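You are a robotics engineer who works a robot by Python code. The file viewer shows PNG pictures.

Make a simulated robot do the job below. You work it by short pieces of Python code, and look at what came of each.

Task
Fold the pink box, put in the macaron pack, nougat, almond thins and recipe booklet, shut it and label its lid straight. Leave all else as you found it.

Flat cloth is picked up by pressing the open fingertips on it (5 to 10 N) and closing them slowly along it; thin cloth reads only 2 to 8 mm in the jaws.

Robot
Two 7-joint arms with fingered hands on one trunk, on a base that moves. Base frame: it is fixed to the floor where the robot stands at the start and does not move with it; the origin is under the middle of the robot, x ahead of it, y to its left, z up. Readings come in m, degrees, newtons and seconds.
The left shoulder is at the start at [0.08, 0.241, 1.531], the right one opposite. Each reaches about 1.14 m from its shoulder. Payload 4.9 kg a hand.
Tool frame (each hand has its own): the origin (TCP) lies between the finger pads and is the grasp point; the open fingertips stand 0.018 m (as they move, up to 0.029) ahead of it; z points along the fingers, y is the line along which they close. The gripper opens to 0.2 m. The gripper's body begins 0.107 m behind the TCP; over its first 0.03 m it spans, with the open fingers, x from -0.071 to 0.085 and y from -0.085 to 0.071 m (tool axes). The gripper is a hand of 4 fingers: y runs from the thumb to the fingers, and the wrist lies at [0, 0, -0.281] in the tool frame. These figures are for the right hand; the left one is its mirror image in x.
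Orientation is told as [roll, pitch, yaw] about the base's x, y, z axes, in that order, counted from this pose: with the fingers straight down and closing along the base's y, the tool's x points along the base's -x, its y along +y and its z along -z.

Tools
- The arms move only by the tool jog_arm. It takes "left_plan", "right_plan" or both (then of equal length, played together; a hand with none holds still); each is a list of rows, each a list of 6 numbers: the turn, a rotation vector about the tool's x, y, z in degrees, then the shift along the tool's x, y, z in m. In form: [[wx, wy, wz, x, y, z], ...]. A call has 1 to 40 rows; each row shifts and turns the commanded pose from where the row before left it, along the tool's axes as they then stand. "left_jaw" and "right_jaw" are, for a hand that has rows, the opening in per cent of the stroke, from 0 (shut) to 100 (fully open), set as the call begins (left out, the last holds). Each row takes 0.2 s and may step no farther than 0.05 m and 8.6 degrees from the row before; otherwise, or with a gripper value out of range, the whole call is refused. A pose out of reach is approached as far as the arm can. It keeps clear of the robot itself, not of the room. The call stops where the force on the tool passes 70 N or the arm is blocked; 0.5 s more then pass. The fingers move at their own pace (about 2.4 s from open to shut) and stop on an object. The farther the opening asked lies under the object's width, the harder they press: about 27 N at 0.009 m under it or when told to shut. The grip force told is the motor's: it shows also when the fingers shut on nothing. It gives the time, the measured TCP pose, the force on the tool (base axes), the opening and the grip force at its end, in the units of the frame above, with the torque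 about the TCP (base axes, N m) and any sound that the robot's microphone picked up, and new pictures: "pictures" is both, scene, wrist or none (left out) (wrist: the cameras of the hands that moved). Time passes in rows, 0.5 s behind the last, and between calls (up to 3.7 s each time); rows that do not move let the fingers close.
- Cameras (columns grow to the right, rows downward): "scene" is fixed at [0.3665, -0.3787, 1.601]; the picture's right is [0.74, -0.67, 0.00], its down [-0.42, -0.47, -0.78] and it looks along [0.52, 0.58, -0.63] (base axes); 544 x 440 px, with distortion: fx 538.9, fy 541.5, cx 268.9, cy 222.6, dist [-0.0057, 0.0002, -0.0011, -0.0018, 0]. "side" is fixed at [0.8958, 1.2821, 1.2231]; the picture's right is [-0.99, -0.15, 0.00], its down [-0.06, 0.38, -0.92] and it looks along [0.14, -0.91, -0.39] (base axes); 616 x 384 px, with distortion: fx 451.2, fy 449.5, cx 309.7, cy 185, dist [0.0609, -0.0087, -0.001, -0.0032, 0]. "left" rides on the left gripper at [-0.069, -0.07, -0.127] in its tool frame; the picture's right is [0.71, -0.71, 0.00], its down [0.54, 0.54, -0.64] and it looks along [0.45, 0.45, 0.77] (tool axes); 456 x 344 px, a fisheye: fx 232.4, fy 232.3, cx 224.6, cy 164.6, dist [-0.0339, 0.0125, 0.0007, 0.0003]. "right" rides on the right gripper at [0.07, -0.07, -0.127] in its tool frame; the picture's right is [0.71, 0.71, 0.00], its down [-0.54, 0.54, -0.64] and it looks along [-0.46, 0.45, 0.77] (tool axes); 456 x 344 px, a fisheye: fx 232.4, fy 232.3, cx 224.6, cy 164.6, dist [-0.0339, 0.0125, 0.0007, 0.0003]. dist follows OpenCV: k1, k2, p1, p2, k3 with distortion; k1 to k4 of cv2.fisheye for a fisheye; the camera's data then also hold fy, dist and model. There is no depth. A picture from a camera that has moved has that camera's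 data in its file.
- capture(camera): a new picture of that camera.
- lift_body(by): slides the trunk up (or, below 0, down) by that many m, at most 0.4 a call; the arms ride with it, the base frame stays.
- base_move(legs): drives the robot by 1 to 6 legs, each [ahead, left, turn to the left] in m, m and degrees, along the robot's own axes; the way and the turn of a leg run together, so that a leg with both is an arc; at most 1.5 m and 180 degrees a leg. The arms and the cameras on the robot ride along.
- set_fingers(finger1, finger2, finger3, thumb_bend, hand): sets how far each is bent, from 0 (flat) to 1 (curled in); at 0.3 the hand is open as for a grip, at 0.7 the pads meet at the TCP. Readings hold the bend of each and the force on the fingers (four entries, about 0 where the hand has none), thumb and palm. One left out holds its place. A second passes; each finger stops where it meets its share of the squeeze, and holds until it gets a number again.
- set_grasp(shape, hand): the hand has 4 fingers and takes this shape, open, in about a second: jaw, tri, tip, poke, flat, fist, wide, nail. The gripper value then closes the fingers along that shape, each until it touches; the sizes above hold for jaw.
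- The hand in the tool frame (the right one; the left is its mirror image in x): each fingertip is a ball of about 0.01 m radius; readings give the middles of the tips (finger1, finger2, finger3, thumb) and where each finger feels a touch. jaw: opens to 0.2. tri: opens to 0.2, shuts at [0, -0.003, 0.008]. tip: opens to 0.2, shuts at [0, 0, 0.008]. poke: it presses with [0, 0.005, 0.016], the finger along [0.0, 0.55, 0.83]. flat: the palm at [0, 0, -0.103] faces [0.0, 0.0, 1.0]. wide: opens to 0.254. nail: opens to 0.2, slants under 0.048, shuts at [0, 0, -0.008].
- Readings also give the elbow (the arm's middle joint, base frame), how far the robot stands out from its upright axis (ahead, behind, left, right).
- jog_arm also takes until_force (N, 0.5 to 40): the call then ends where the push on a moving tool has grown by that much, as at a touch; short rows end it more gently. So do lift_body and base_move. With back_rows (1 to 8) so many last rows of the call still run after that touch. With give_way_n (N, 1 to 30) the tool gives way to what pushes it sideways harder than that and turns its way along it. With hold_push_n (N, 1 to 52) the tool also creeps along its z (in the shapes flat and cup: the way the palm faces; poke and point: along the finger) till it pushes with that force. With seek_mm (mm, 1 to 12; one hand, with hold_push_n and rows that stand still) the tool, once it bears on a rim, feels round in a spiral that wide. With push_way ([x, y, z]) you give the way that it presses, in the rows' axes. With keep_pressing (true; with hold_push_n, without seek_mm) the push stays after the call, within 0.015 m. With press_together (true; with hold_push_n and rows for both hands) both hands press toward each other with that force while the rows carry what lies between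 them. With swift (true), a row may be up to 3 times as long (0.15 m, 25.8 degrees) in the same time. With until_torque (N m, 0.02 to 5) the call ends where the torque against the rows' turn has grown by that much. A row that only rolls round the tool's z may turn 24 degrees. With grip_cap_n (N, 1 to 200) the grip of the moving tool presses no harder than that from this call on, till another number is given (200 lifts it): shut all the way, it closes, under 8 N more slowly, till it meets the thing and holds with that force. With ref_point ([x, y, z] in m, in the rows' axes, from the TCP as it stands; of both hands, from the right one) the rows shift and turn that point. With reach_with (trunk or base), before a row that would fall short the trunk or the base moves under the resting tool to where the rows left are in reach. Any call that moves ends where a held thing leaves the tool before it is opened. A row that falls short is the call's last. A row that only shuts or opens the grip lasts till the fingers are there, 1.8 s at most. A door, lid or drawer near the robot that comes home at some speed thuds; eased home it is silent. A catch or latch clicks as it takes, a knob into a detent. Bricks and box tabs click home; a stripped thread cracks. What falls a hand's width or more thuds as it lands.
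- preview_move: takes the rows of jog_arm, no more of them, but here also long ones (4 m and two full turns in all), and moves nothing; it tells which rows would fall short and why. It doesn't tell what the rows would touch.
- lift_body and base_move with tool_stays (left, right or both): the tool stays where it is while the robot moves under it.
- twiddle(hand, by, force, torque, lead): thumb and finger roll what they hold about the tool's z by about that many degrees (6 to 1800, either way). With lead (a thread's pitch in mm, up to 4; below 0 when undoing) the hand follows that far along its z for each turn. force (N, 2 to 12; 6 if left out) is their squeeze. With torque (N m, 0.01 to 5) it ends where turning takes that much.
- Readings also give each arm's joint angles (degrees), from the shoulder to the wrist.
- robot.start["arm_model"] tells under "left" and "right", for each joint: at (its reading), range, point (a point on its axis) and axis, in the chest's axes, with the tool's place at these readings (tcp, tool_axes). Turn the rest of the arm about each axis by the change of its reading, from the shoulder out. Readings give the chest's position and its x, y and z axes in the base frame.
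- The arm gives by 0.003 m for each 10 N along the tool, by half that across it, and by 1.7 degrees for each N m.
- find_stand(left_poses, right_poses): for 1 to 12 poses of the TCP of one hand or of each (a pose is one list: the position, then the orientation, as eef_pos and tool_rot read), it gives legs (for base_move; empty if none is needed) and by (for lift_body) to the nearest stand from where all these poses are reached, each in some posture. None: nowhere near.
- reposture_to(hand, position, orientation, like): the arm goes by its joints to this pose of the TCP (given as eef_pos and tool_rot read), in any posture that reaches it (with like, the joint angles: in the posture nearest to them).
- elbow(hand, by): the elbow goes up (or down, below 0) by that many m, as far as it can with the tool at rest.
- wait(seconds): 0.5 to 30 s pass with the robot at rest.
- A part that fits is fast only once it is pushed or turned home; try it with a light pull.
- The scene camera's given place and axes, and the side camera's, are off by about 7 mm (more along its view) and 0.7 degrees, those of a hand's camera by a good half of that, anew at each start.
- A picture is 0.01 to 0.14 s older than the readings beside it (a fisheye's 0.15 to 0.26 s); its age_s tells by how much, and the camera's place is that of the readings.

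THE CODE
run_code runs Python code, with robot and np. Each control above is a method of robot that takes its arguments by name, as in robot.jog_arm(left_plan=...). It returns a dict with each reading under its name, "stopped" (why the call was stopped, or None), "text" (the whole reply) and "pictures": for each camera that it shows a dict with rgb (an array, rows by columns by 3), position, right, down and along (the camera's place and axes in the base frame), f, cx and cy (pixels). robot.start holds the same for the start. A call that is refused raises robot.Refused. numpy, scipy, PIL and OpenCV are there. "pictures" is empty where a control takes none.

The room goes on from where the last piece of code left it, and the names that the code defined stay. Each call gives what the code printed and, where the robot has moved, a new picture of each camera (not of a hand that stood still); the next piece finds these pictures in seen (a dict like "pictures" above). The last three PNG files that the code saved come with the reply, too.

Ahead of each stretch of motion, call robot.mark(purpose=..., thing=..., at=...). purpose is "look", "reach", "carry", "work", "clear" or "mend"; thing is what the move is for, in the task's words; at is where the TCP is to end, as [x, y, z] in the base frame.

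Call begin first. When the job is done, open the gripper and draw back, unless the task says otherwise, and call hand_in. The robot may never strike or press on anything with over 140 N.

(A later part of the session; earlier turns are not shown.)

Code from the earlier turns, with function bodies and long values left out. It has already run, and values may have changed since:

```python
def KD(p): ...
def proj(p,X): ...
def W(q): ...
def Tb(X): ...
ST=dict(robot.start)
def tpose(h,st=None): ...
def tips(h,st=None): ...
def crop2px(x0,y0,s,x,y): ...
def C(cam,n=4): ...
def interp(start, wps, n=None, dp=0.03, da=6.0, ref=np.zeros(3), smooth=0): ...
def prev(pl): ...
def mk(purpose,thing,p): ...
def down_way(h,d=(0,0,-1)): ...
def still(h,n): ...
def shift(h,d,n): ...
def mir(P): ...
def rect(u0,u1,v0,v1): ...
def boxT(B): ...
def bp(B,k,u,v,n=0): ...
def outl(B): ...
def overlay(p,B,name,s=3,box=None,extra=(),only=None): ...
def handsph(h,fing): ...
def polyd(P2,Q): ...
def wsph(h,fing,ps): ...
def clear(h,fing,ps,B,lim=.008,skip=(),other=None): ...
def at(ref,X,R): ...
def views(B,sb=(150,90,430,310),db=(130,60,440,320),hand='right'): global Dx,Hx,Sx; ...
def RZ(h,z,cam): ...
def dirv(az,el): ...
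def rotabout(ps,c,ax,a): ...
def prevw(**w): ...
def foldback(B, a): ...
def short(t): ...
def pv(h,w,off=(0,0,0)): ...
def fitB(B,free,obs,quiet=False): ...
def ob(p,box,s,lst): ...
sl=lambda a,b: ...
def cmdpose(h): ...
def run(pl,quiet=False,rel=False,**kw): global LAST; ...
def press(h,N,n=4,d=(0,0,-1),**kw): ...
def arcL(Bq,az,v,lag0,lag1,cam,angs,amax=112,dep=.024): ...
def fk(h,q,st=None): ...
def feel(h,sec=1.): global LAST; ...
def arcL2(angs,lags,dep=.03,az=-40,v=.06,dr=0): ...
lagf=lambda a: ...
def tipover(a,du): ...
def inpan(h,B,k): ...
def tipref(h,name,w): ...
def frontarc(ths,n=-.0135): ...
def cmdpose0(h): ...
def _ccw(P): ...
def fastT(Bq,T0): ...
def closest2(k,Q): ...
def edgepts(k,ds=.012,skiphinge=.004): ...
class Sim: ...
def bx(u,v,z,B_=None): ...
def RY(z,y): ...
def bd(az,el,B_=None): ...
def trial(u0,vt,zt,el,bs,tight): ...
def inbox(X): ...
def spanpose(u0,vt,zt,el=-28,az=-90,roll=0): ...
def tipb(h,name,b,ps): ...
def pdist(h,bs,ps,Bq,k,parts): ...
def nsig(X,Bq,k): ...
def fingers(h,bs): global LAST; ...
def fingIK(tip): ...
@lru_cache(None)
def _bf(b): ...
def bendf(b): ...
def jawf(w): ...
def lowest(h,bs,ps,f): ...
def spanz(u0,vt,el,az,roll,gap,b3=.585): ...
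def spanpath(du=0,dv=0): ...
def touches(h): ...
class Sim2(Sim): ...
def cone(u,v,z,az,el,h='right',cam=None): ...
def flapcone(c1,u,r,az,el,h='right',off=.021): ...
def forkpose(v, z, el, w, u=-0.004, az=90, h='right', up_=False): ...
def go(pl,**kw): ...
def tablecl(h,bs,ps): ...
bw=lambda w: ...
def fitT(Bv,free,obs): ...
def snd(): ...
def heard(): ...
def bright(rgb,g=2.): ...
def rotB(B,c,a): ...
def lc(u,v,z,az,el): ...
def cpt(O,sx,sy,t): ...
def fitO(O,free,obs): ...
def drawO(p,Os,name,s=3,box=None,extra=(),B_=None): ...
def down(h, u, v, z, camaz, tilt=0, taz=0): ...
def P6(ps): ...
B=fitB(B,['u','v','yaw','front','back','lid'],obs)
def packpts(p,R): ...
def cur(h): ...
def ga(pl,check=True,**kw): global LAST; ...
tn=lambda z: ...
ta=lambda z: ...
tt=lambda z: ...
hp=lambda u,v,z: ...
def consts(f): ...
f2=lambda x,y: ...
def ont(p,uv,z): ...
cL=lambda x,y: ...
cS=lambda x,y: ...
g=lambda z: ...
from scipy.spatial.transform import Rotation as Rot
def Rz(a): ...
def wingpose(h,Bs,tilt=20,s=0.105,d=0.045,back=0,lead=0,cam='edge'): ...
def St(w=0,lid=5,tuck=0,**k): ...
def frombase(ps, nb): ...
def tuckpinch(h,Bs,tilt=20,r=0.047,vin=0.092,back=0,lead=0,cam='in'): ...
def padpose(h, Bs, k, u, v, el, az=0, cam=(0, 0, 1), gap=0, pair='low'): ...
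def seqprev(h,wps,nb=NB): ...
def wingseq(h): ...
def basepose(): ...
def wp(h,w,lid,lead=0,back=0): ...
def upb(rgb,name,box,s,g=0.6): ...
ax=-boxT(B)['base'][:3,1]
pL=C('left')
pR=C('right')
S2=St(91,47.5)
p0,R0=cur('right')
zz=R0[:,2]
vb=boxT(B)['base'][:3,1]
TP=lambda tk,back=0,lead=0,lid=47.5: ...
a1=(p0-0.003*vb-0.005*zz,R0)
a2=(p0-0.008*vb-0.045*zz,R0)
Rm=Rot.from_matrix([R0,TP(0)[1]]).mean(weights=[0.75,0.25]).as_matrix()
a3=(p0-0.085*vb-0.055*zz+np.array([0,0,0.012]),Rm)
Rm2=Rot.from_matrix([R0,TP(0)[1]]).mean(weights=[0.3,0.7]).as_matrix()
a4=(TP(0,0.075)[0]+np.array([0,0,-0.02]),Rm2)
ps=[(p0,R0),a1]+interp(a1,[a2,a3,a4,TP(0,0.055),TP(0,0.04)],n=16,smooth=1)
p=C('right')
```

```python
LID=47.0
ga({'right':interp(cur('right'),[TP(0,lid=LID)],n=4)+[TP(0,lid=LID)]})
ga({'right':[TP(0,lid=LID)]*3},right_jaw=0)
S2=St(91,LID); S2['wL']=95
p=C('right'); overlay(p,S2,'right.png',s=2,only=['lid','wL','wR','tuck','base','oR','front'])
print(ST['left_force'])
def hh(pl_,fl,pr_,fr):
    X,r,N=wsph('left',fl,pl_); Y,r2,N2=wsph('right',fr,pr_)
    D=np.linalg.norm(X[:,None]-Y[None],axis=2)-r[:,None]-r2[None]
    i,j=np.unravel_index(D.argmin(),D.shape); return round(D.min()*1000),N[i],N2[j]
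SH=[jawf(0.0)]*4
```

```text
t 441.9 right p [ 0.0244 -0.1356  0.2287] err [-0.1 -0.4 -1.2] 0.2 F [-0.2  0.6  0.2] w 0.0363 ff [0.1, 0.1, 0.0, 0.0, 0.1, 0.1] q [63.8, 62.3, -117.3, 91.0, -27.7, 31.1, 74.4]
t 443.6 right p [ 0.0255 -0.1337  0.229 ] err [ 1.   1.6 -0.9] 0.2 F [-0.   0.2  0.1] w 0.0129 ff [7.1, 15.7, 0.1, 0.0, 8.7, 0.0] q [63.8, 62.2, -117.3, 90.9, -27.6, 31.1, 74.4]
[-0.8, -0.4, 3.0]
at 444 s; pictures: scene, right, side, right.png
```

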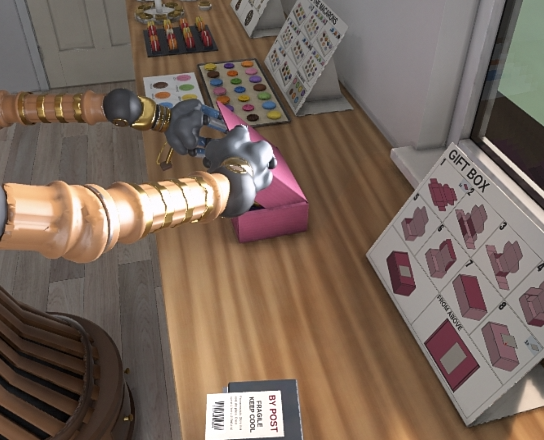

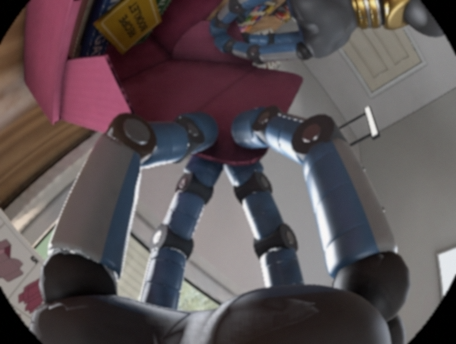

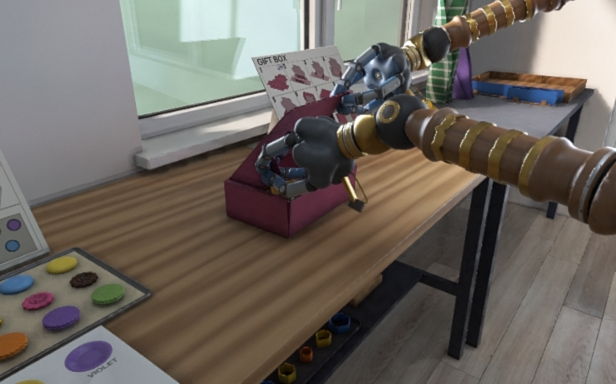

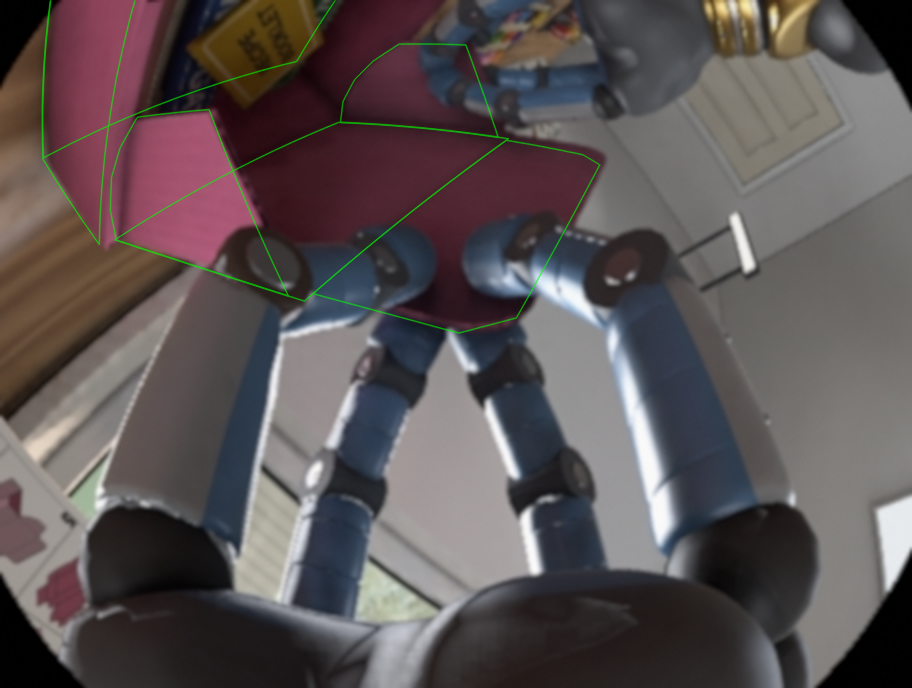

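```python
def inpanel(Bs,k,X):
    T=boxT(Bs)[k]; return (np.array(X)-T[:3,3])@T[:3,:3]
print(inpanel(S2,'tuck',Tb(np.array(tips('right')))))
def elev(Bs): return 180-Bs['back']-Bs['lid']
def PUSH(lid,tk,gap=0,r=0.05,az=-10):
    Bs=St(91,lid,tk); ne=elev(Bs)-tk+90
    return padpose('left',Bs,'tuck',0.311+r,0.012,max(ne-8,5),az,cam=(0,1,0),gap=gap)
def PRESS(lid,gap=0,s=0.115,tilt=35):
    Bs=St(91,lid,100); z=Rz(B['yaw'])@dirv(90,-90+tilt); R=RZ('right',z,(0,-1,0)); N=-boxT(Bs)['lid'][:3,2]
    balls=np.array([[.013,0,.008],[0,.013,.008],[-.013,0,.008],[0,-.013,.008]])@R.T
    dn=balls@N; c=balls[dn.argmin()]
    return (bp(Bs,'lid',0.157+s,-0.015)+N*(0.0125+gap)-c,R)
for lid,tk in [(47,58),(49,75),(51,88),(56,98),(62,103),(67,104),(70,104),(72,104)]:
    Bs=St(91,lid,tk); a=PUSH(lid,tk); b=PRESS(lid)
    tip=inbox(bp(Bs,'tuck',0.382,0))
    print(lid,tk,'tip',np.round(tip,3),np.round(a[0],3),clear('left',SH,a,Bs,lim=0.015),'|',clear('right',SH,b,Bs,lim=0.008),hh(a,SH,b,SH))
print(hh(PUSH(47,58),SH,TP(58,lid=47),[jawf(0.03)]*4))
```

```text
[[ 0.3666 -0.0879  0.0131]
 [ 0.3634 -0.0868 -0.0049]
 [ 0.3496 -0.0932 -0.0049]
 [ 0.3463 -0.0956  0.0121]]
47 58 tip [-0.085 -0.     0.18 ] [ 0.011 -0.025  0.207] ['f12-tuck(out) 0', 'f22-tuck(out) 1', 'f32-tuck(out) 3', 'th2-tuck(out) 2'] | ['f10-lid(out) 2', 'f11-lid(out) -0', 'f12-lid(out) -0', 'f10-tuck(out) 2', 'f11-tuck(out) 2'] (16, np.str_('f30'), np.str_('f20'))
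49 75 tip [-0.081 -0.     0.154] [ 0.005 -0.025  0.188] ['f12-tuck(out) 0', 'f22-tuck(out) 2', 'f32-tuck(out) 4', 'th2-tuck(out) 2'] | ['f10-lid(out) 4', 'f11-lid(out) 0', 'f12-lid(out) 0', 'f10-tuck(out) 4', 'f11-tuck(out) 4'] (37, np.str_('f31'), np.str_('f20'))
51 88 tip [-0.074 -0.     0.136] [-0.004 -0.034  0.166] ['f12-tuck(out) 0', 'f22-tuck(out) 2', 'f32-tuck(out) 4', 'th2-tuck(out) 2'] | ['f10-lid(out) 5', 'f11-lid(out) 1', 'f12-lid(out) 1', 'f10-tuck(out) 5', 'f11-tuck(in) 5'] (53, np.str_('f32'), np.str_('f11'))
56 98 tip [-0.068 -0.     0.114] [-0.006 -0.033  0.143] ['f12-tuck(out) 1', 'f22-tuck(out) 3', 'f32-tuck(out) 5', 'th2-tuck(out) 3'] | ['f11-lid(out) 2', 'f12-lid(out) 2', 'f11-tuck(in) 8'] (53, np.str_('f32'), np.str_('f11'))
62 103 tip [-0.065 -0.     0.095] [-0.008 -0.033  0.121] ['f12-tuck(out) 1', 'f22-tuck(out) 3', 'f32-tuck(out) 5', 'th2-tuck(out) 3'] | ['f11-lid(out) 4', 'f12-lid(out) 2'] (52, np.str_('f32'), np.str_('f12'))
67 104 tip [-0.065 -0.     0.081] [-0.01  -0.033  0.106] ['f11-front(out) 4', 'f12-front(out) 2', 'f21-front(out) 9', 'f22-front(out) 4', 'f12-tuck(out) 1', 'f22-tuck(out) 3', 'f32-tuck(out) 5', 'th2-tuck(out) 3'] | ['f11-lid(out) 5', 'f12-lid(out) 2'] (53, np.str_('f32'), np.str_('f12'))
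70 104 tip [-0.065 -0.     0.073] [-0.011 -0.033  0.097] ['f11-front(out) 1', 'f12-front(out) -5', 'f21-front(out) 7', 'f22-front(out) -3', 'f32-front(in) 13', 'th2-front(in) 14', 'f12-tuck(out) 0', 'f22-tuck(out) 3', 'f32-tuck(out) 4', 'th2-tuck(out) 2'] | ['f11-lid(out) 5', 'f12-lid(out) 2', 'th2-lid(out) 8'] (53, np.str_('f32'), np.str_('f12'))
72 104 tip [-0.064 -0.     0.068] [-0.011 -0.033  0.091] ['f11-front(out) 1', 'f12-front(out) -9', 'f21-front(out) 8', 'f22-front(out) -8', 'f32-front(in) 8', 'th2-front(in) 8', 'f12-tuck(out) 0', 'f22-tuck(out) 3', 'f32-tuck(out) 4', 'th2-tuck(out) 1'] | ['f11-lid(out) 6', 'f12-lid(out) 2', 'th2-lid(out) 7'] (52, np.str_('f32'), np.str_('f12'))
(55, np.str_('f21'), np.str_('f22'))
at 444 s; pictures: none, as the robot has not moved
```

```python
BALL=np.array([[.013,0,.008],[0,.013,.008],[-.013,0,.008],[0,-.013,.008]])
def PUSH(lid,tk,gap=0,r=0.045,v=0.012):
    Bs=St(91,lid,tk); ne=elev(Bs)-tk+90
    R=RZ('left',bd(0,-max(ne-11,3),Bs),bd(90,0,Bs)); T=boxT(Bs)['tuck'][:3,:3]; N=-T[:,2]
    balls=BALL@R.T; i=np.argsort(-(balls@T[:,0])); c=balls[i[:2]].mean(0)
    return (bp(Bs,'tuck',0.311+r,v)+N*(0.0125+gap)-c,R)
def PRESS(lid,gap=0,s=0.115,tilt=18,v=-0.015):
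    Bs=St(91,lid,100); e=elev(Bs); N=-boxT(Bs)['lid'][:3,2]
    z=Rz(B['yaw'])@np.array([-np.tan(np.radians(max(0,e-25)*0.8)),np.tan(np.radians(tilt)),-1]); R=RZ('right',z,(0,-1,0))
    balls=BALL@R.T; dn=balls@N; i=np.argsort(balls[:,0]); c=balls[i[:2]].mean(0); c=c+(dn.min()-c@N)*N
    return (bp(Bs,'lid',0.157+s,v)+N*(0.0125+gap)-c,R)
for lid,tk in [(47,58),(49,75),(51,88),(56,98),(62,103),(67,104),(70,104),(72,104)]:
    Bs=St(91,lid,tk); a=PUSH(lid,tk); b=PRESS(lid)
    tip=inbox(bp(Bs,'tuck',0.382,0))
    print(lid,tk,'tip',np.round(tip,3),np.round(a[0],3),clear('left',SH,a,Bs,lim=0.012),'|',np.round(b[0],3),clear('right',SH,b,Bs,lim=0.008),hh(a,SH,b,SH))
# left path
p0,R0=cur('left'); zz=R0[:,2]
a1=(p0+0.003*vb-0.005*zz,R0); a2=(p0+0.006*vb-0.05*zz,R0)
end=PUSH(47,58,gap=0.012)
def mixR(Ra,Rb,t): return Ra@Rot.from_rotvec(Rot.from_matrix(Ra.T@Rb).as_rotvec()*t).as_matrix()
a3=(np.array([-0.065,0.06,0.165]),mixR(R0,end[1],0.25))
a4=(np.array([-0.05,0.02,0.215]),mixR(R0,end[1],0.6))
psL=[(p0,R0),(p0,R0),a1]+interp(a1,[a2,a3],n=7,smooth=1)
psL2=interp(a3,[a4,(end[0]+np.array([-0.008,0,0.012]),end[1]),end],n=13,smooth=1)
for p in psL: print(np.round(p[0],3),clear('left',[jawf(0.036)]*4,p,S2,lim=0.012,skip=('wL',)))
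tks=np.r_[np.linspace(0,58,11)[1:],58,58,58]
psR2=[TP(a,lid=LID,lead=min(3,a/4)) for a in tks]
for p,q,a in zip(psL2,psR2,tks): print(round(a),np.round(p[0],3),clear('left',SH,p,St(91,47,a-8),lim=0.015),hh(p,SH,q,SH))
print(prev({'left':psL+psL2})[:120])
print(seqprev('left',[psL[-1],end,PUSH(51,88),PUSH(62,103),PUSH(70,104),PUSH(70,104,0.05)],basepose()))
print(seqprev('right',[psR2[-1],TP(58,0.05,lid=47),PRESS(51,0.03),PRESS(70),PRESS(94)],basepose()))
```

```text
47 58 tip [-0.085 -0.     0.18 ] [ 0.015 -0.025  0.208] ['f12-tuck(out) 0', 'f22-tuck(out) 0', 'f32-tuck(out) 3', 'th2-tuck(out) 3'] | [ 0.105 -0.053  0.179] ['f12-lid(out) 1', 'f22-lid(out) 5'] (40, np.str_('f31'), np.str_('f21'))
49 75 tip [-0.081 -0.     0.154] [ 0.009 -0.025  0.19 ] ['f12-tuck(out) 0', 'f22-tuck(out) 0', 'f32-tuck(out) 3', 'th2-tuck(out) 3'] | [ 0.102 -0.053  0.176] ['f12-lid(out) 1', 'f22-lid(out) 5'] (47, np.str_('f32'), np.str_('f21'))
51 88 tip [-0.074 -0.     0.136] [ 0.006 -0.025  0.175] ['f12-tuck(out) 0', 'f22-tuck(out) 0', 'f32-tuck(out) 3', 'th2-tuck(out) 3'] | [ 0.099 -0.053  0.174] ['f12-lid(out) 1', 'f22-lid(out) 5'] (47, np.str_('f32'), np.str_('f21'))
56 98 tip [-0.068 -0.     0.114] [ 0.002 -0.025  0.154] ['f12-tuck(out) 0', 'f22-tuck(out) 0', 'f32-tuck(out) 3', 'th2-tuck(out) 3'] | [ 0.091 -0.053  0.168] ['f12-lid(out) 1', 'f22-lid(out) 5'] (47, np.str_('f32'), np.str_('f22'))
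62 103 tip [-0.065 -0.     0.095] [-0.003 -0.026  0.134] ['f12-tuck(out) 0', 'f22-tuck(out) 0', 'f32-tuck(out) 3', 'th2-tuck(out) 3'] | [ 0.082 -0.054  0.16 ] ['f12-lid(out) 1', 'f22-lid(out) 5', 'th2-lid(out) 8'] (46, np.str_('f32'), np.str_('f22'))
67 104 tip [-0.065 -0.     0.081] [-0.006 -0.026  0.119] ['f12-tuck(out) 0', 'f22-tuck(out) 0', 'f32-tuck(out) 3', 'th2-tuck(out) 3'] | [ 0.075 -0.054  0.153] ['f12-lid(out) 1', 'f22-lid(out) 6', 'th2-lid(out) 8'] (46, np.str_('f32'), np.str_('f22'))
70 104 tip [-0.065 -0.     0.073] [-0.008 -0.026  0.111] ['f11-front(out) 6', 'f12-front(out) 6', 'f21-front(out) 6', 'f22-front(out) 6', 'f12-tuck(out) 0', 'f22-tuck(out) 0', 'f32-tuck(out) 2', 'th2-tuck(out) 2'] | [ 0.072 -0.054  0.148] ['f12-lid(out) 1', 'f22-lid(out) 6', 'th2-lid(out) 7'] (46, np.str_('f32'), np.str_('f22'))
72 104 tip [-0.064 -0.     0.068] [-0.008 -0.026  0.105] ['f11-front(out) 3', 'f12-front(out) 1', 'f21-front(out) 3', 'f22-front(out) 1', 'f12-tuck(out) 0', 'f22-tuck(out) 0', 'f32-tuck(out) 2', 'th2-tuck(out) 2'] | [ 0.07  -0.054  0.145] ['f12-lid(out) 1', 'f22-lid(out) 6', 'th2-lid(out) 7'] (46, np.str_('f32'), np.str_('f22'))
[0.044 0.071 0.125] ['f21-lid(in) 9', 'f22-lid(in) 11', 'f20-tuck(in) 8', 'f21-tuck(in) 8', 'th1-oL(out) 11', 'th2-oL(out) 10', 'th1-tL(out) 11', 'th2-tL(out) 10']
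[0.044 0.071 0.125] ['f21-lid(in) 9', 'f22-lid(in) 11', 'f20-tuck(in) 8', 'f21-tuck(in) 8', 'th1-oL(out) 11', 'th2-oL(out) 10', 'th1-tL(out) 11', 'th2-tL(out) 10']
[0.039 0.074 0.127] ['f21-lid(in) 11', 'f20-tuck(in) 10', 'f21-tuck(in) 10']
[0.018 0.074 0.138] []
[-0.001  0.073  0.147] []
[-0.016  0.071  0.152] []
[-0.028  0.068  0.155] []
[-0.04   0.065  0.158] []
[-0.053  0.063  0.162] []
[-0.065  0.06   0.165] []
6 [-0.062  0.053  0.174] [] (150, np.str_('f20'), np.str_('f12'))
12 [-0.06   0.046  0.182] [] (141, np.str_('f20'), np.str_('f12'))
17 [-0.057  0.039  0.191] [] (134, np.str_('f21'), np.str_('f12'))
23 [-0.055  0.033  0.199] [] (127, np.str_('f21'), np.str_('f12'))
29 [-0.052  0.026  0.208] [] (121, np.str_('f21'), np.str_('f12'))
35 [-0.048  0.019  0.214] ['f32-tuck(in) 11'] (114, np.str_('f21'), np.str_('f22'))
41 [-0.04   0.012  0.218] ['f22-tuck(in) 13', 'f32-tuck(out) 4', 'th2-tuck(in) 8'] (106, np.str_('f21'), np.str_('f22'))
46 [-0.032  0.005  0.22 ] ['f12-tuck(out) 10', 'f22-tuck(out) 7', 'f32-tuck(out) 4', 'th2-tuck(out) 2'] (98, np.str_('f21'), np.str_('f22'))
52 [-0.024 -0.001  0.223] ['f12-tuck(out) 7', 'f22-tuck(out) 7', 'f32-tuck(out) 12', 'th2-tuck(out) 8'] (92, np.str_('f21'), np.str_('f22'))
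58 [-0.016 -0.008  0.225] ['f12-tuck(out) 12', 'f22-tuck(out) 14'] (87, np.str_('f21'), np.str_('f22'))
58 [-0.007 -0.015  0.228] ['f12-tuck(out) 14'] (80, np.str_('f21'), np.str_('f22'))
58 [ 0.002 -0.021  0.227] ['f12-tuck(out) 14', 'f22-tuck(out) 14'] (74, np.str_('f21'), np.str_('f22'))
58 [ 0.013 -0.025  0.22 ] ['f12-tuck(out) 6', 'f22-tuck(out) 6', 'f32-tuck(out) 11', 'th2-tuck(out) 11'] (65, np.str_('f21'), np.str_('f22'))
every row is in reach
left fingertips at the last pose, as now bent (base frame): [[1.002, 0.453, 1.01], [0.996, 0.442, 
(7, 'every row is in reach')
(7, 'every row is in reach')
at 444 s; pictures: scene, side
```

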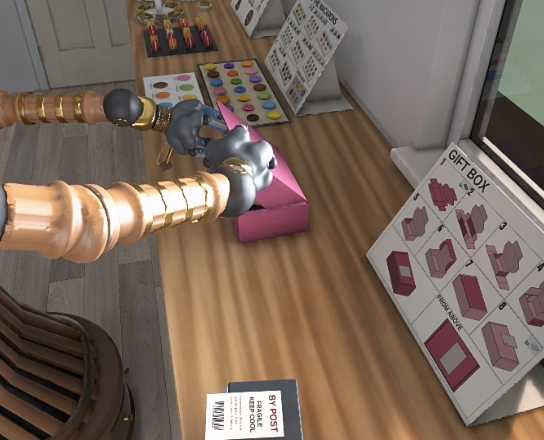

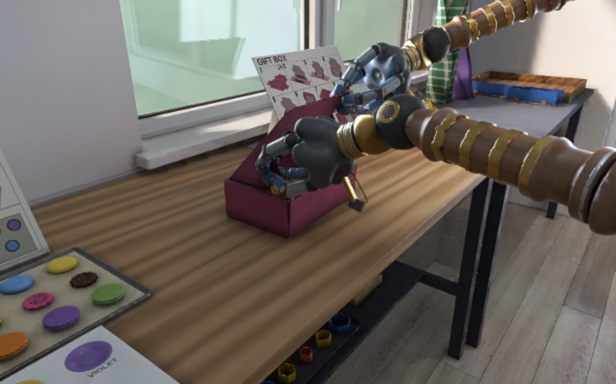

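```python
mk('reach','lid of the pink box (tuck flap)',end[0])
ga({'left':psL},left_jaw=18)
print(ST['right_finger forces'],ST['right_grip_width'],ST['right_force'],tpose('right')[0])
S2=St(91,47.5)
print(inpanel(S2,'tuck',Tb(np.array(tips('right')))))
p=C('right'); overlay(p,S2,'right.png',s=2,only=['lid','wL','wR','tuck','base','oR','front'])
p=C('left'); overlay(p,S2,'left.png',s=2,only=['lid','wL','wR','tuck','base','oL','front'])
overlay(C('side'),S2,'b.png',s=5,box=(185,65,375,250),only=['lid','wL','wR','tuck','base','oL','oR','front'])
```

```text
t 447.5 left p [-0.0667  0.0623  0.1651] err [-1.7  2.3  0.1] 0.4 F [-0.2 -0.1  0.4] w 0.0353 ff [0.1, 0.0, 0.0, 0.1, 0.1, 0.1] q [-2.3, -21.8, -15.9, 121.2, -17.5, -47.2, -44.0]
[20.8, 35.8, 37.1, 0.0, 19.2, 0.0] 0.0129 [1.3, -0.4, 0.4] [ 0.0249 -0.1354  0.2296]
[[ 0.3666 -0.0898  0.0088]
 [ 0.3634 -0.0897 -0.0066]
 [ 0.3517 -0.0949 -0.0079]
 [ 0.3482 -0.0976  0.0092]]
at 448 s; pictures: scene, left, side, right.png, left.png, b.png
```

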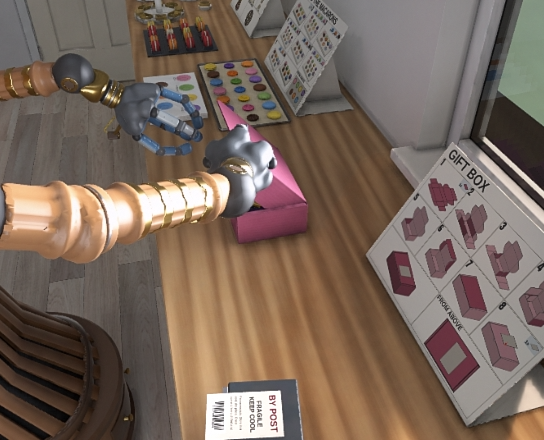

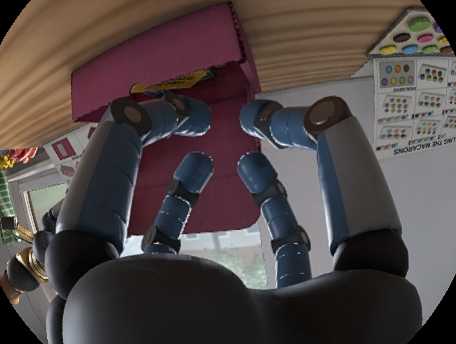

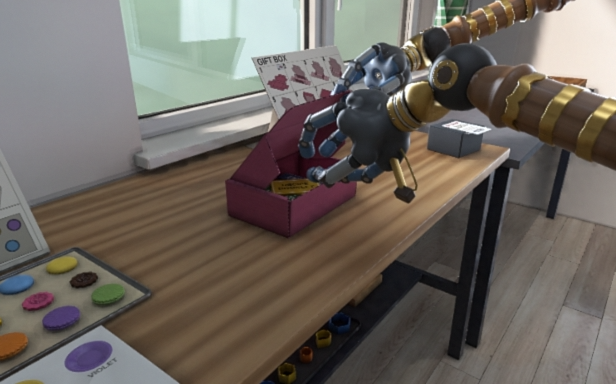

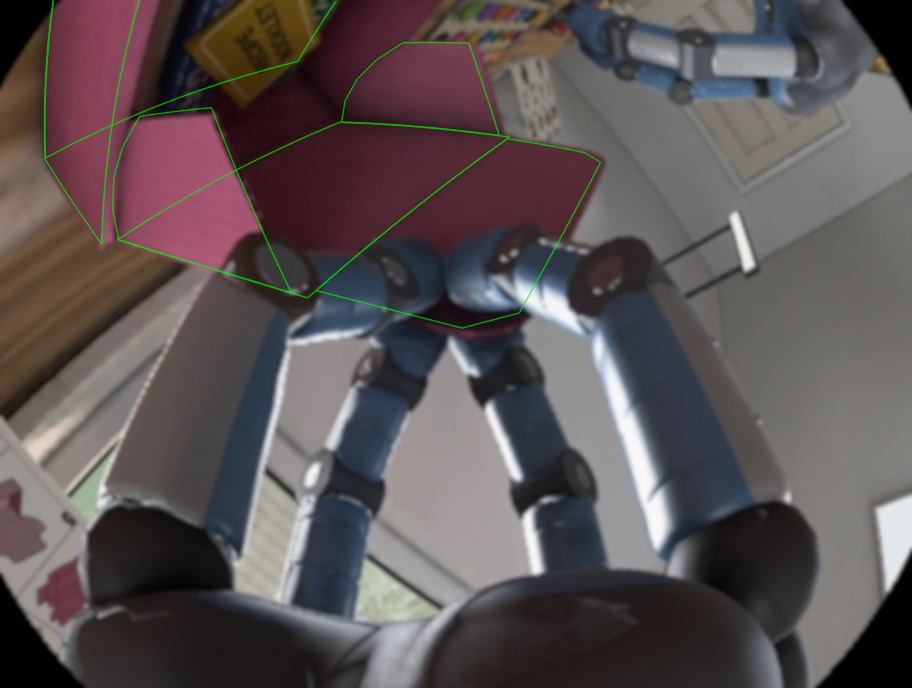

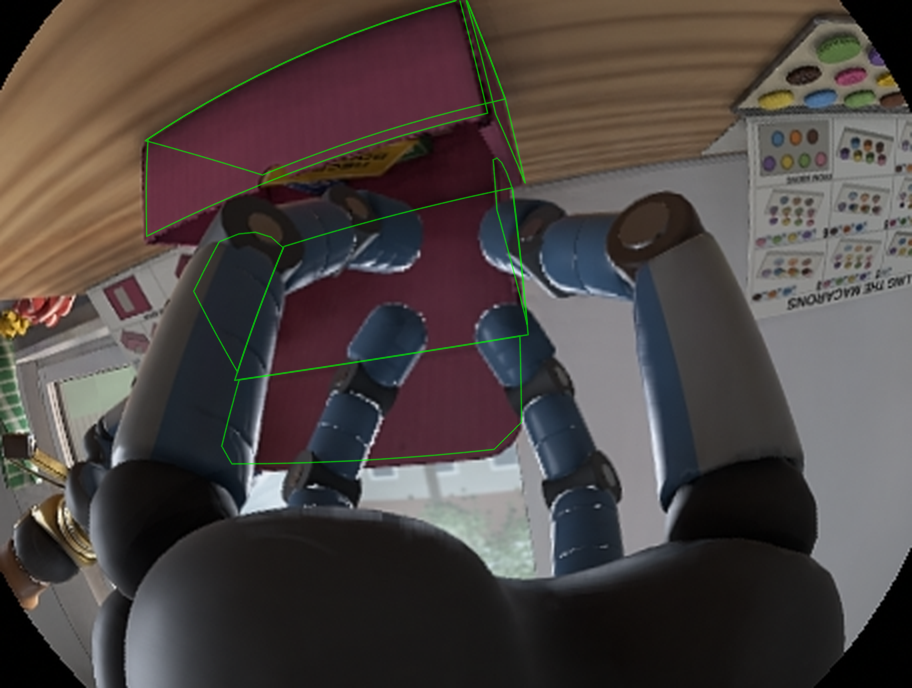

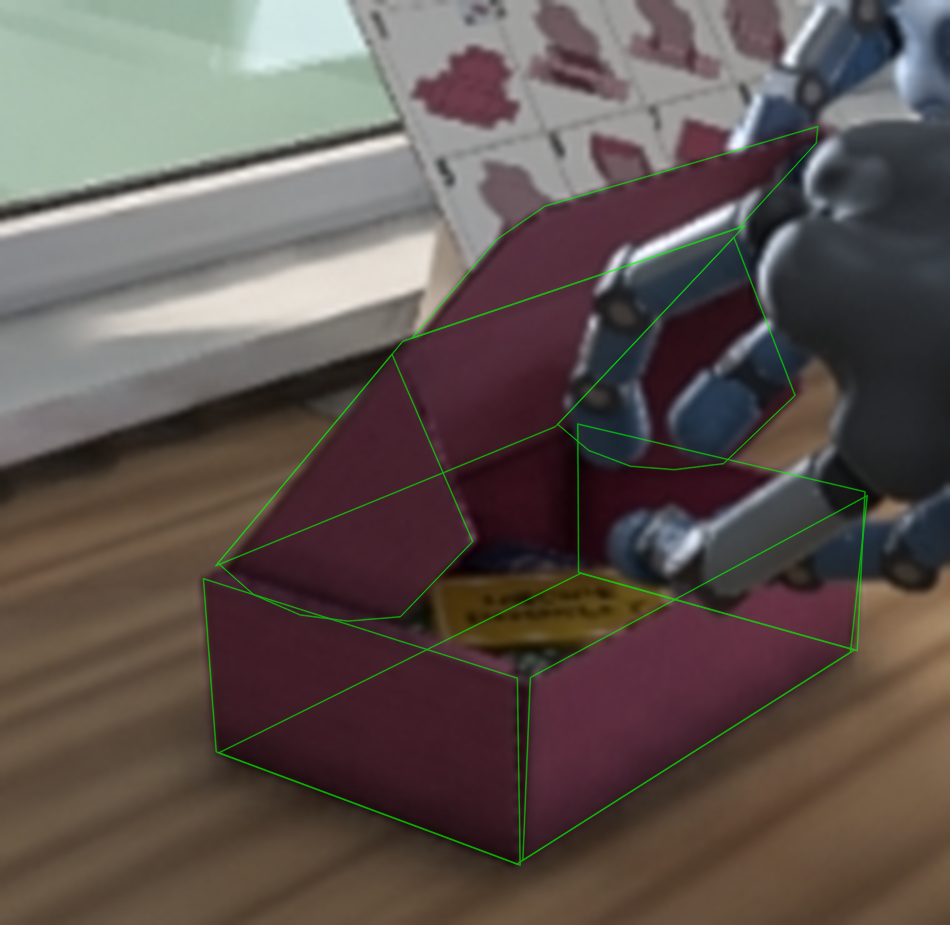

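```python
Ht=bp(S2,'tuck',0.311,0); c0=cur('right')
tks=np.r_[np.linspace(0,58,12)[1:],58,58]
def foldp(a):
    p=rotabout(c0,Ht,ax,a); tipc=p[0]+p[1]@np.array([0,0,0.008])
    return rotabout(p,tipc,ax,min(4,a/4))
psR2=[foldp(a) for a in tks]
e2=PUSH(47.5,58,gap=0.02)
a4=(np.array([-0.068,0.025,0.222]),mixR(R0,e2[1],0.6))
stop=(np.array([-0.028,-0.008,0.24]),e2[1])
psL2=interp(cur('left'),[a4,stop],n=13,smooth=1)
for p,q,a in zip(psL2,psR2,tks): print(round(a),clear('left',[jawf(0.01)]*4,p,St(91,47.5,max(a-12,0)),lim=0.015),end='; ')
mk('work','lid of the pink box (tuck flap)',psR2[-1][0])
ga({'left':psL2,'right':psR2},left_jaw=0)
S3=St(91,47.5,58)
print(inpanel(S3,'tuck',Tb(np.array(tips('right')))))
p=C('right'); overlay(p,S3,'right.png',s=2,only=['lid','wL','wR','tuck','base','oR','front'])
p=C('left'); overlay(p,S3,'left.png',s=2,only=['lid','wL','wR','tuck','base','oL','front'])
overlay(C('side'),S3,'b.png',s=5,box=(185,65,375,250),only=['lid','wL','wR','tuck','base','oL','oR','front'])
```

```text
5 []; 11 []; 16 []; 21 []; 26 []; 32 []; 37 []; 42 []; 47 []; 53 []; 58 []; 58 []; 58 []; t 450.6 left p [-0.0283 -0.0058  0.2391] err [-0.3  2.2 -0.9] 0.2 F [ 0.2 -0.9 -0.3] w 0.0001 ff [0.0, 0.0, 0.0, 0.0, 0.0, 0.0] q [-13.2, 10.1, -15.2, 115.9, -8.3, -106.2, -109.2]
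t 450.6 right p [ 0.0065 -0.136   0.1825] err [-1.3 -0.4 -1.3] 0.7 F [-0.1  0.3  0.2] w 0.0127 ff [12.5, 41.0, 40.7, 0.0, 34.5, 0.1] q [76.8, 28.3, -100.6, 72.9, -39.0, 58.0, 3.8]
[[ 0.3683 -0.0895  0.0072]
 [ 0.3651 -0.0893 -0.0084]
 [ 0.3529 -0.0961 -0.0055]
 [ 0.3498 -0.0985  0.0102]]
at 451 s; pictures: scene, right, left, side, right.png, left.png, b.png
```

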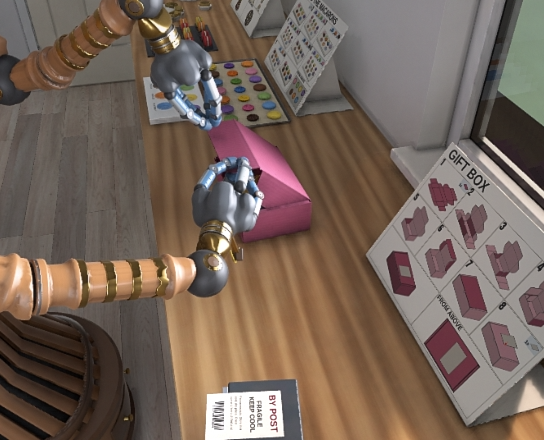

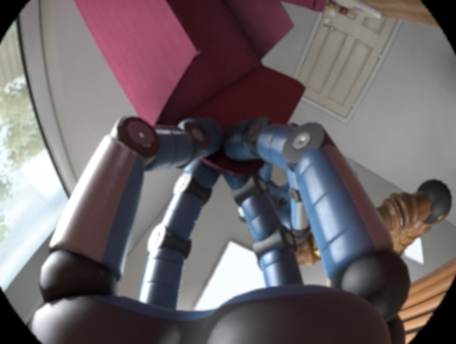

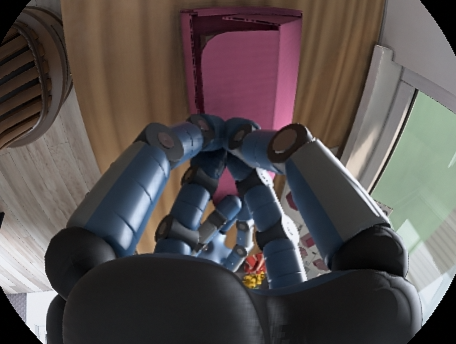

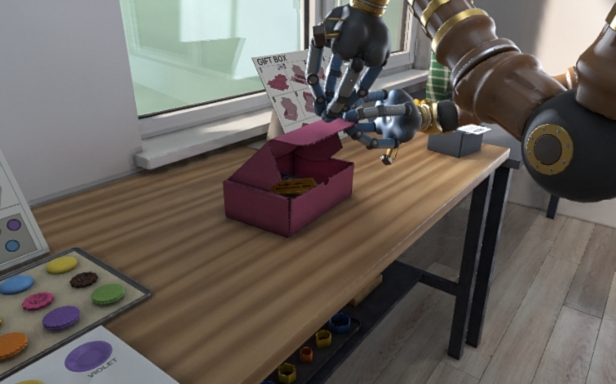

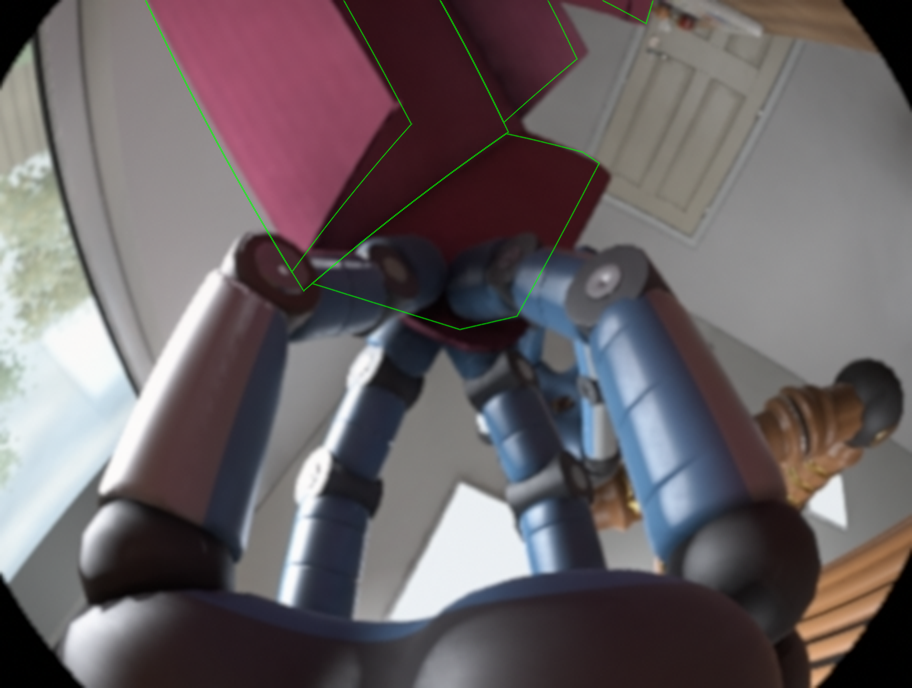

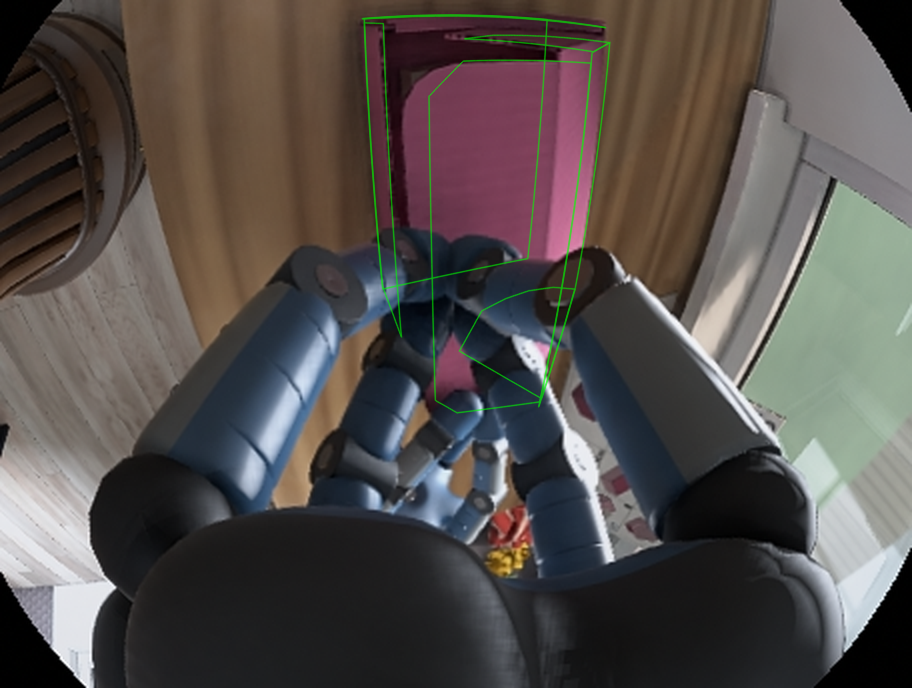

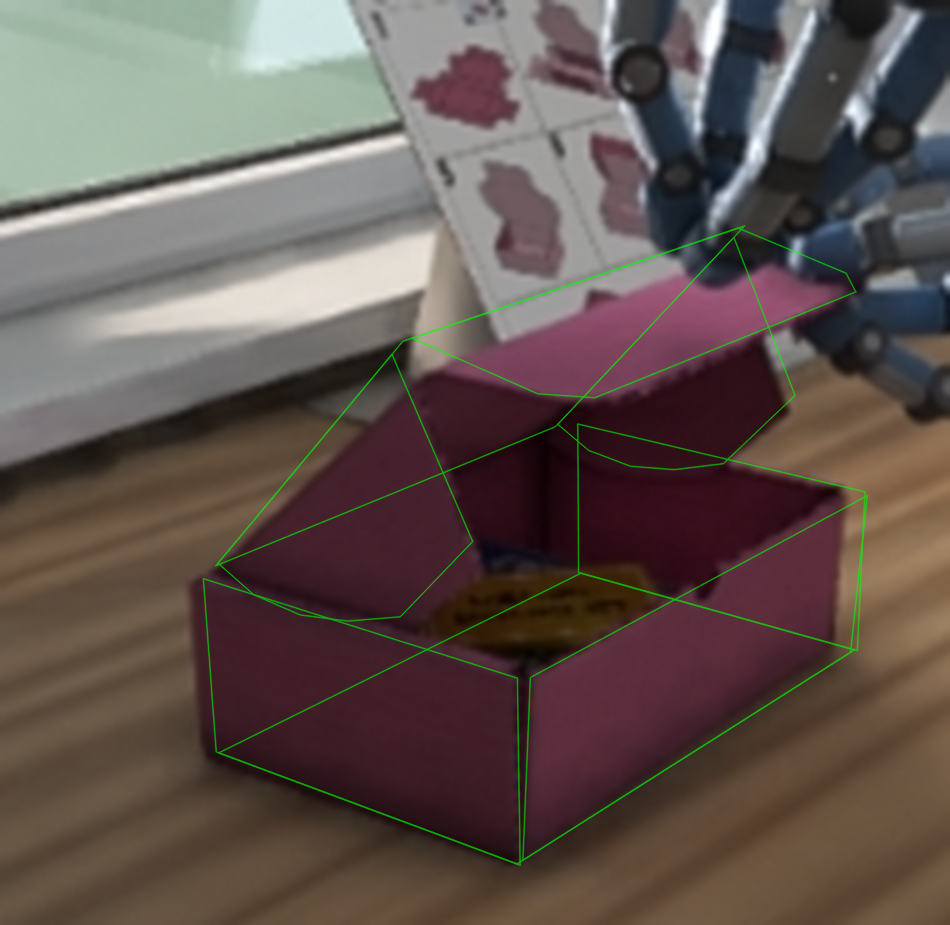

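```python
pS=C('side');pC=C('scene');pL=C('left');pR=C('right')
upb(pS['rgb'],'b.png',(215,105,365,245),7,0.7)
upb(pC['rgb'],'a.png',(195,110,325,250),7,0.9)
upb(pL['rgb'],'left.png',(165,0,315,130),7,0.8)
```

```text
at 451 s; pictures: b.png, a.png, left.png
```

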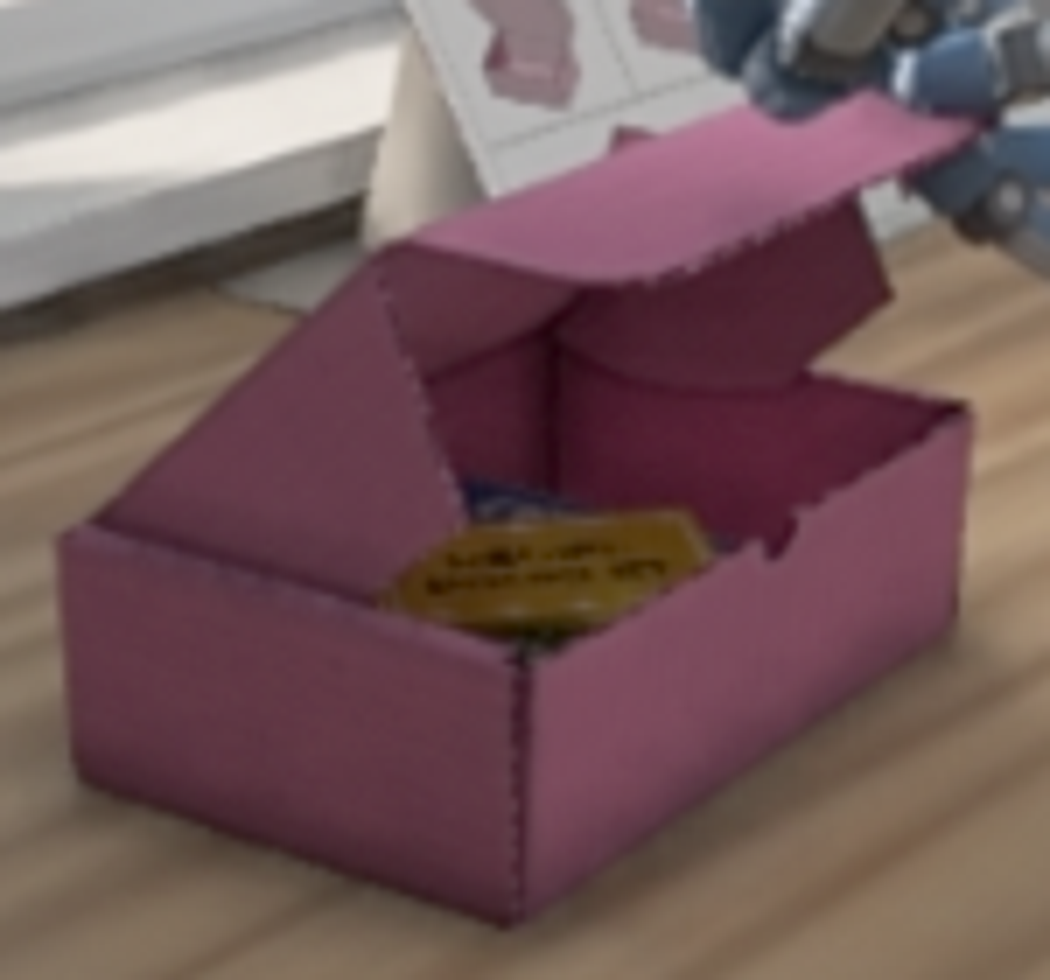

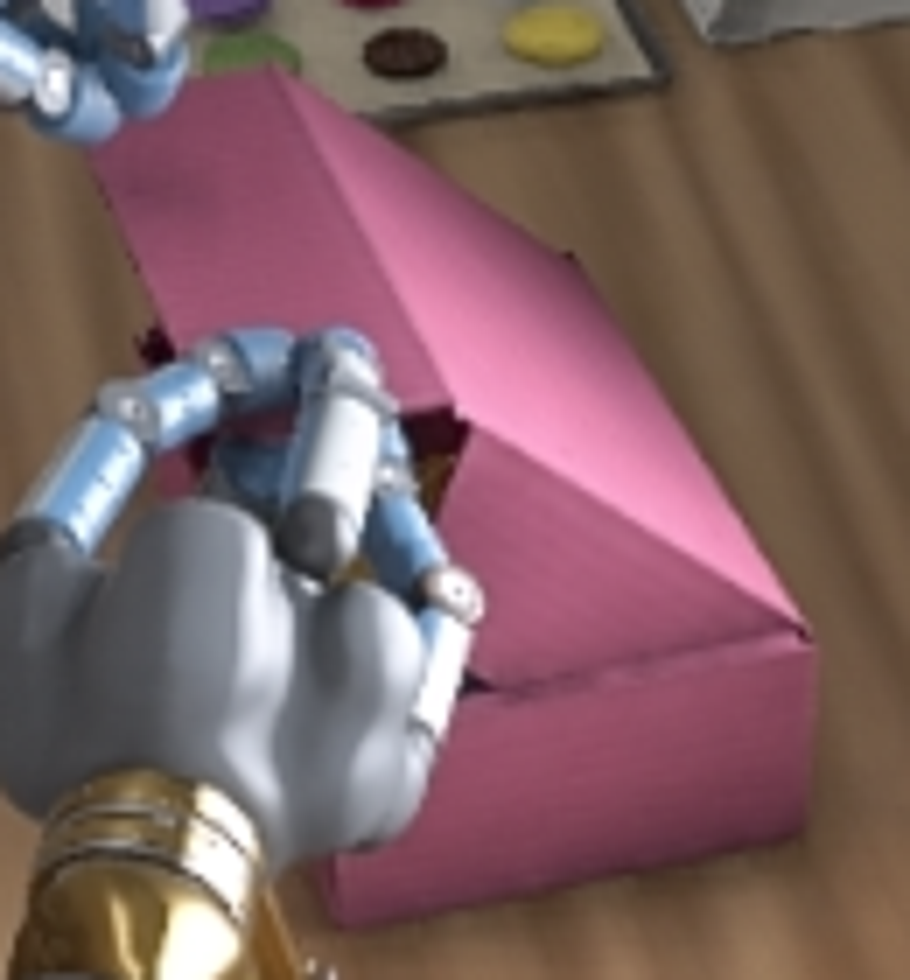

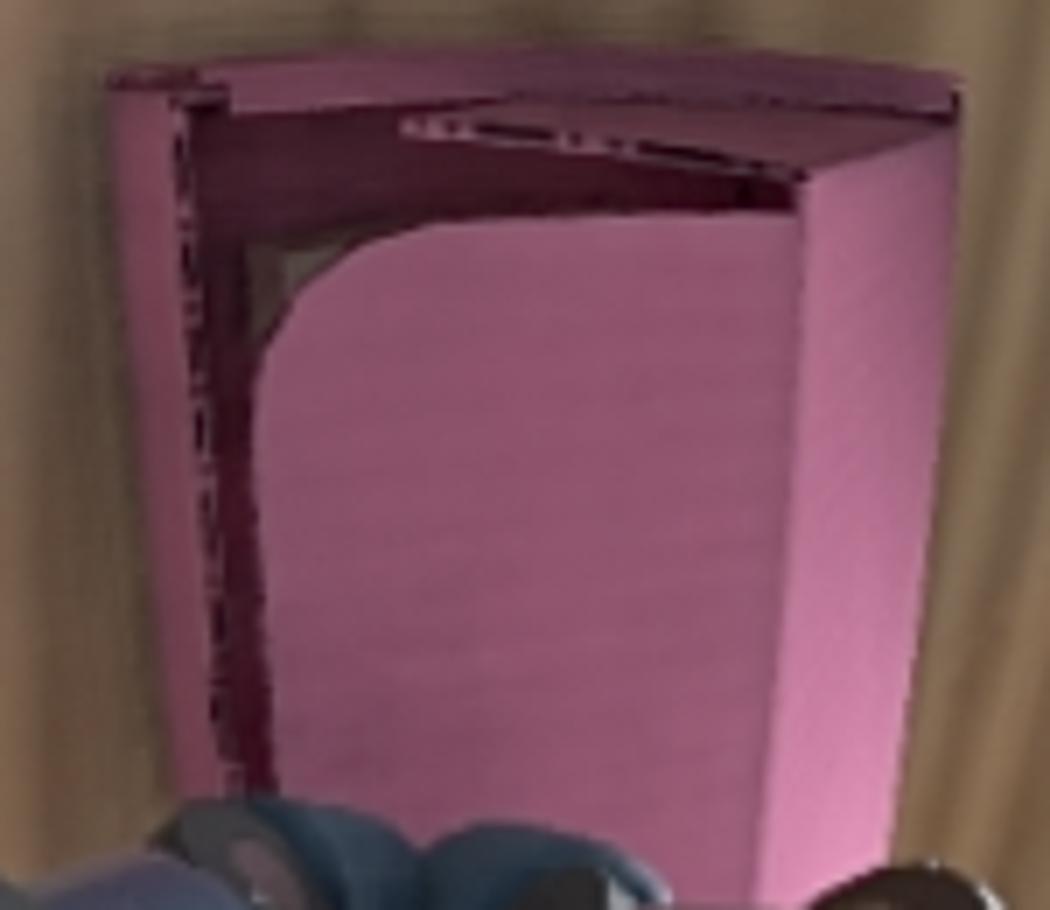

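```python
from scipy.optimize import least_squares
def fit2(Bs,free,groups):
    # groups: (p, box, s, [((x,y),(k,u,v[,n]))])
    def res(x):
        Bx=dict(Bs,**dict(zip(free,x))); r=[]
        for p,box,s,lst in groups:
            for xy,pt in lst:
                uv=np.array(proj(p,W(bp(Bx,*pt)))).reshape(-1)[:2]
                r+=list(uv-np.array(crop2px(box[0],box[1],s,*xy)))
        return r
    x0=[Bs[k] for k in free]
    s=least_squares(res,x0,x_scale=[0.001 if k in 'uvz' else 1 for k in free])
    Bx=dict(Bs,**dict(zip(free,map(float,s.x))))
    print({k:round(Bx[k],4) for k in free},np.round(np.hypot(*np.array(s.fun).reshape(-1,2).T),1))
    return Bx
G=[(pS,(215,105),7,[((512,922),('base',-.0785,.1235)),((80,780),('base',.0785,.1235)),((955,622),('base',-.0785,-.1235)),((398,245),('lid',.311,.112,-.001)),((465,528),('wL',.279,.182)),((893,296),('wR',.279,-.182)),((868,90),('lid',.311,-.112,-.001)),((968,408),('front',-.1585,-.1225))]),
   (pC,(195,110),7,[((338,922),('base',-.0785,-.1235)),((805,830),('base',.0785,-.1235)),((280,68),('lid',.311,.112,-.001)),((456,412),('lid',.311,-.112,-.001)),((803,628),('lid',.157,-.112,-.001))]),
   (pL,(165,0),7,[((808,182),('lid',.311,.112,-.001)),((955,122),('lid',.157,.112,-.001)),((405,127),('wL',.279,.182)),((258,380),('tuck',.382,.087)),((450,222),('tuck',.361,.1055)),((178,100),('front',-.1585,.1225))])]
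S3=fit2(St(91,54,38),['u','v','yaw','lid','tuck','back','front'],G)
print(inpanel(S3,'tuck',Tb(np.array(tips('right')))))
overlay(pR,S3,'right.png',s=2,only=['lid','wL','wR','tuck','base','oR','front'])
overlay(pL,S3,'left.png',s=2,only=['lid','wL','wR','tuck','base','oL','front'])
overlay(pS,S3,'b.png',s=5,box=(185,65,375,250),only=['lid','wL','wR','tuck','base','oL','oR','front'])
```

```text
{'u': 0.0834, 'v': -0.0342, 'yaw': 3.0747, 'lid': 48.2405, 'tuck': 39.7029, 'back': 89.8247, 'front': 83.6364} [0.8 0.7 0.4 1.9 0.9 1.7 5.4 3.3 1.5 1.4 2.1 0.7 0.5 2.4 3.4 1.2 2.8 2.7 3.5]
[[ 0.3605 -0.0883  0.0105]
 [ 0.361  -0.088  -0.0055]
 [ 0.3487 -0.0952 -0.0054]
 [ 0.3422 -0.0979  0.0092]]
at 451 s; pictures: right.png, left.png, b.png
```

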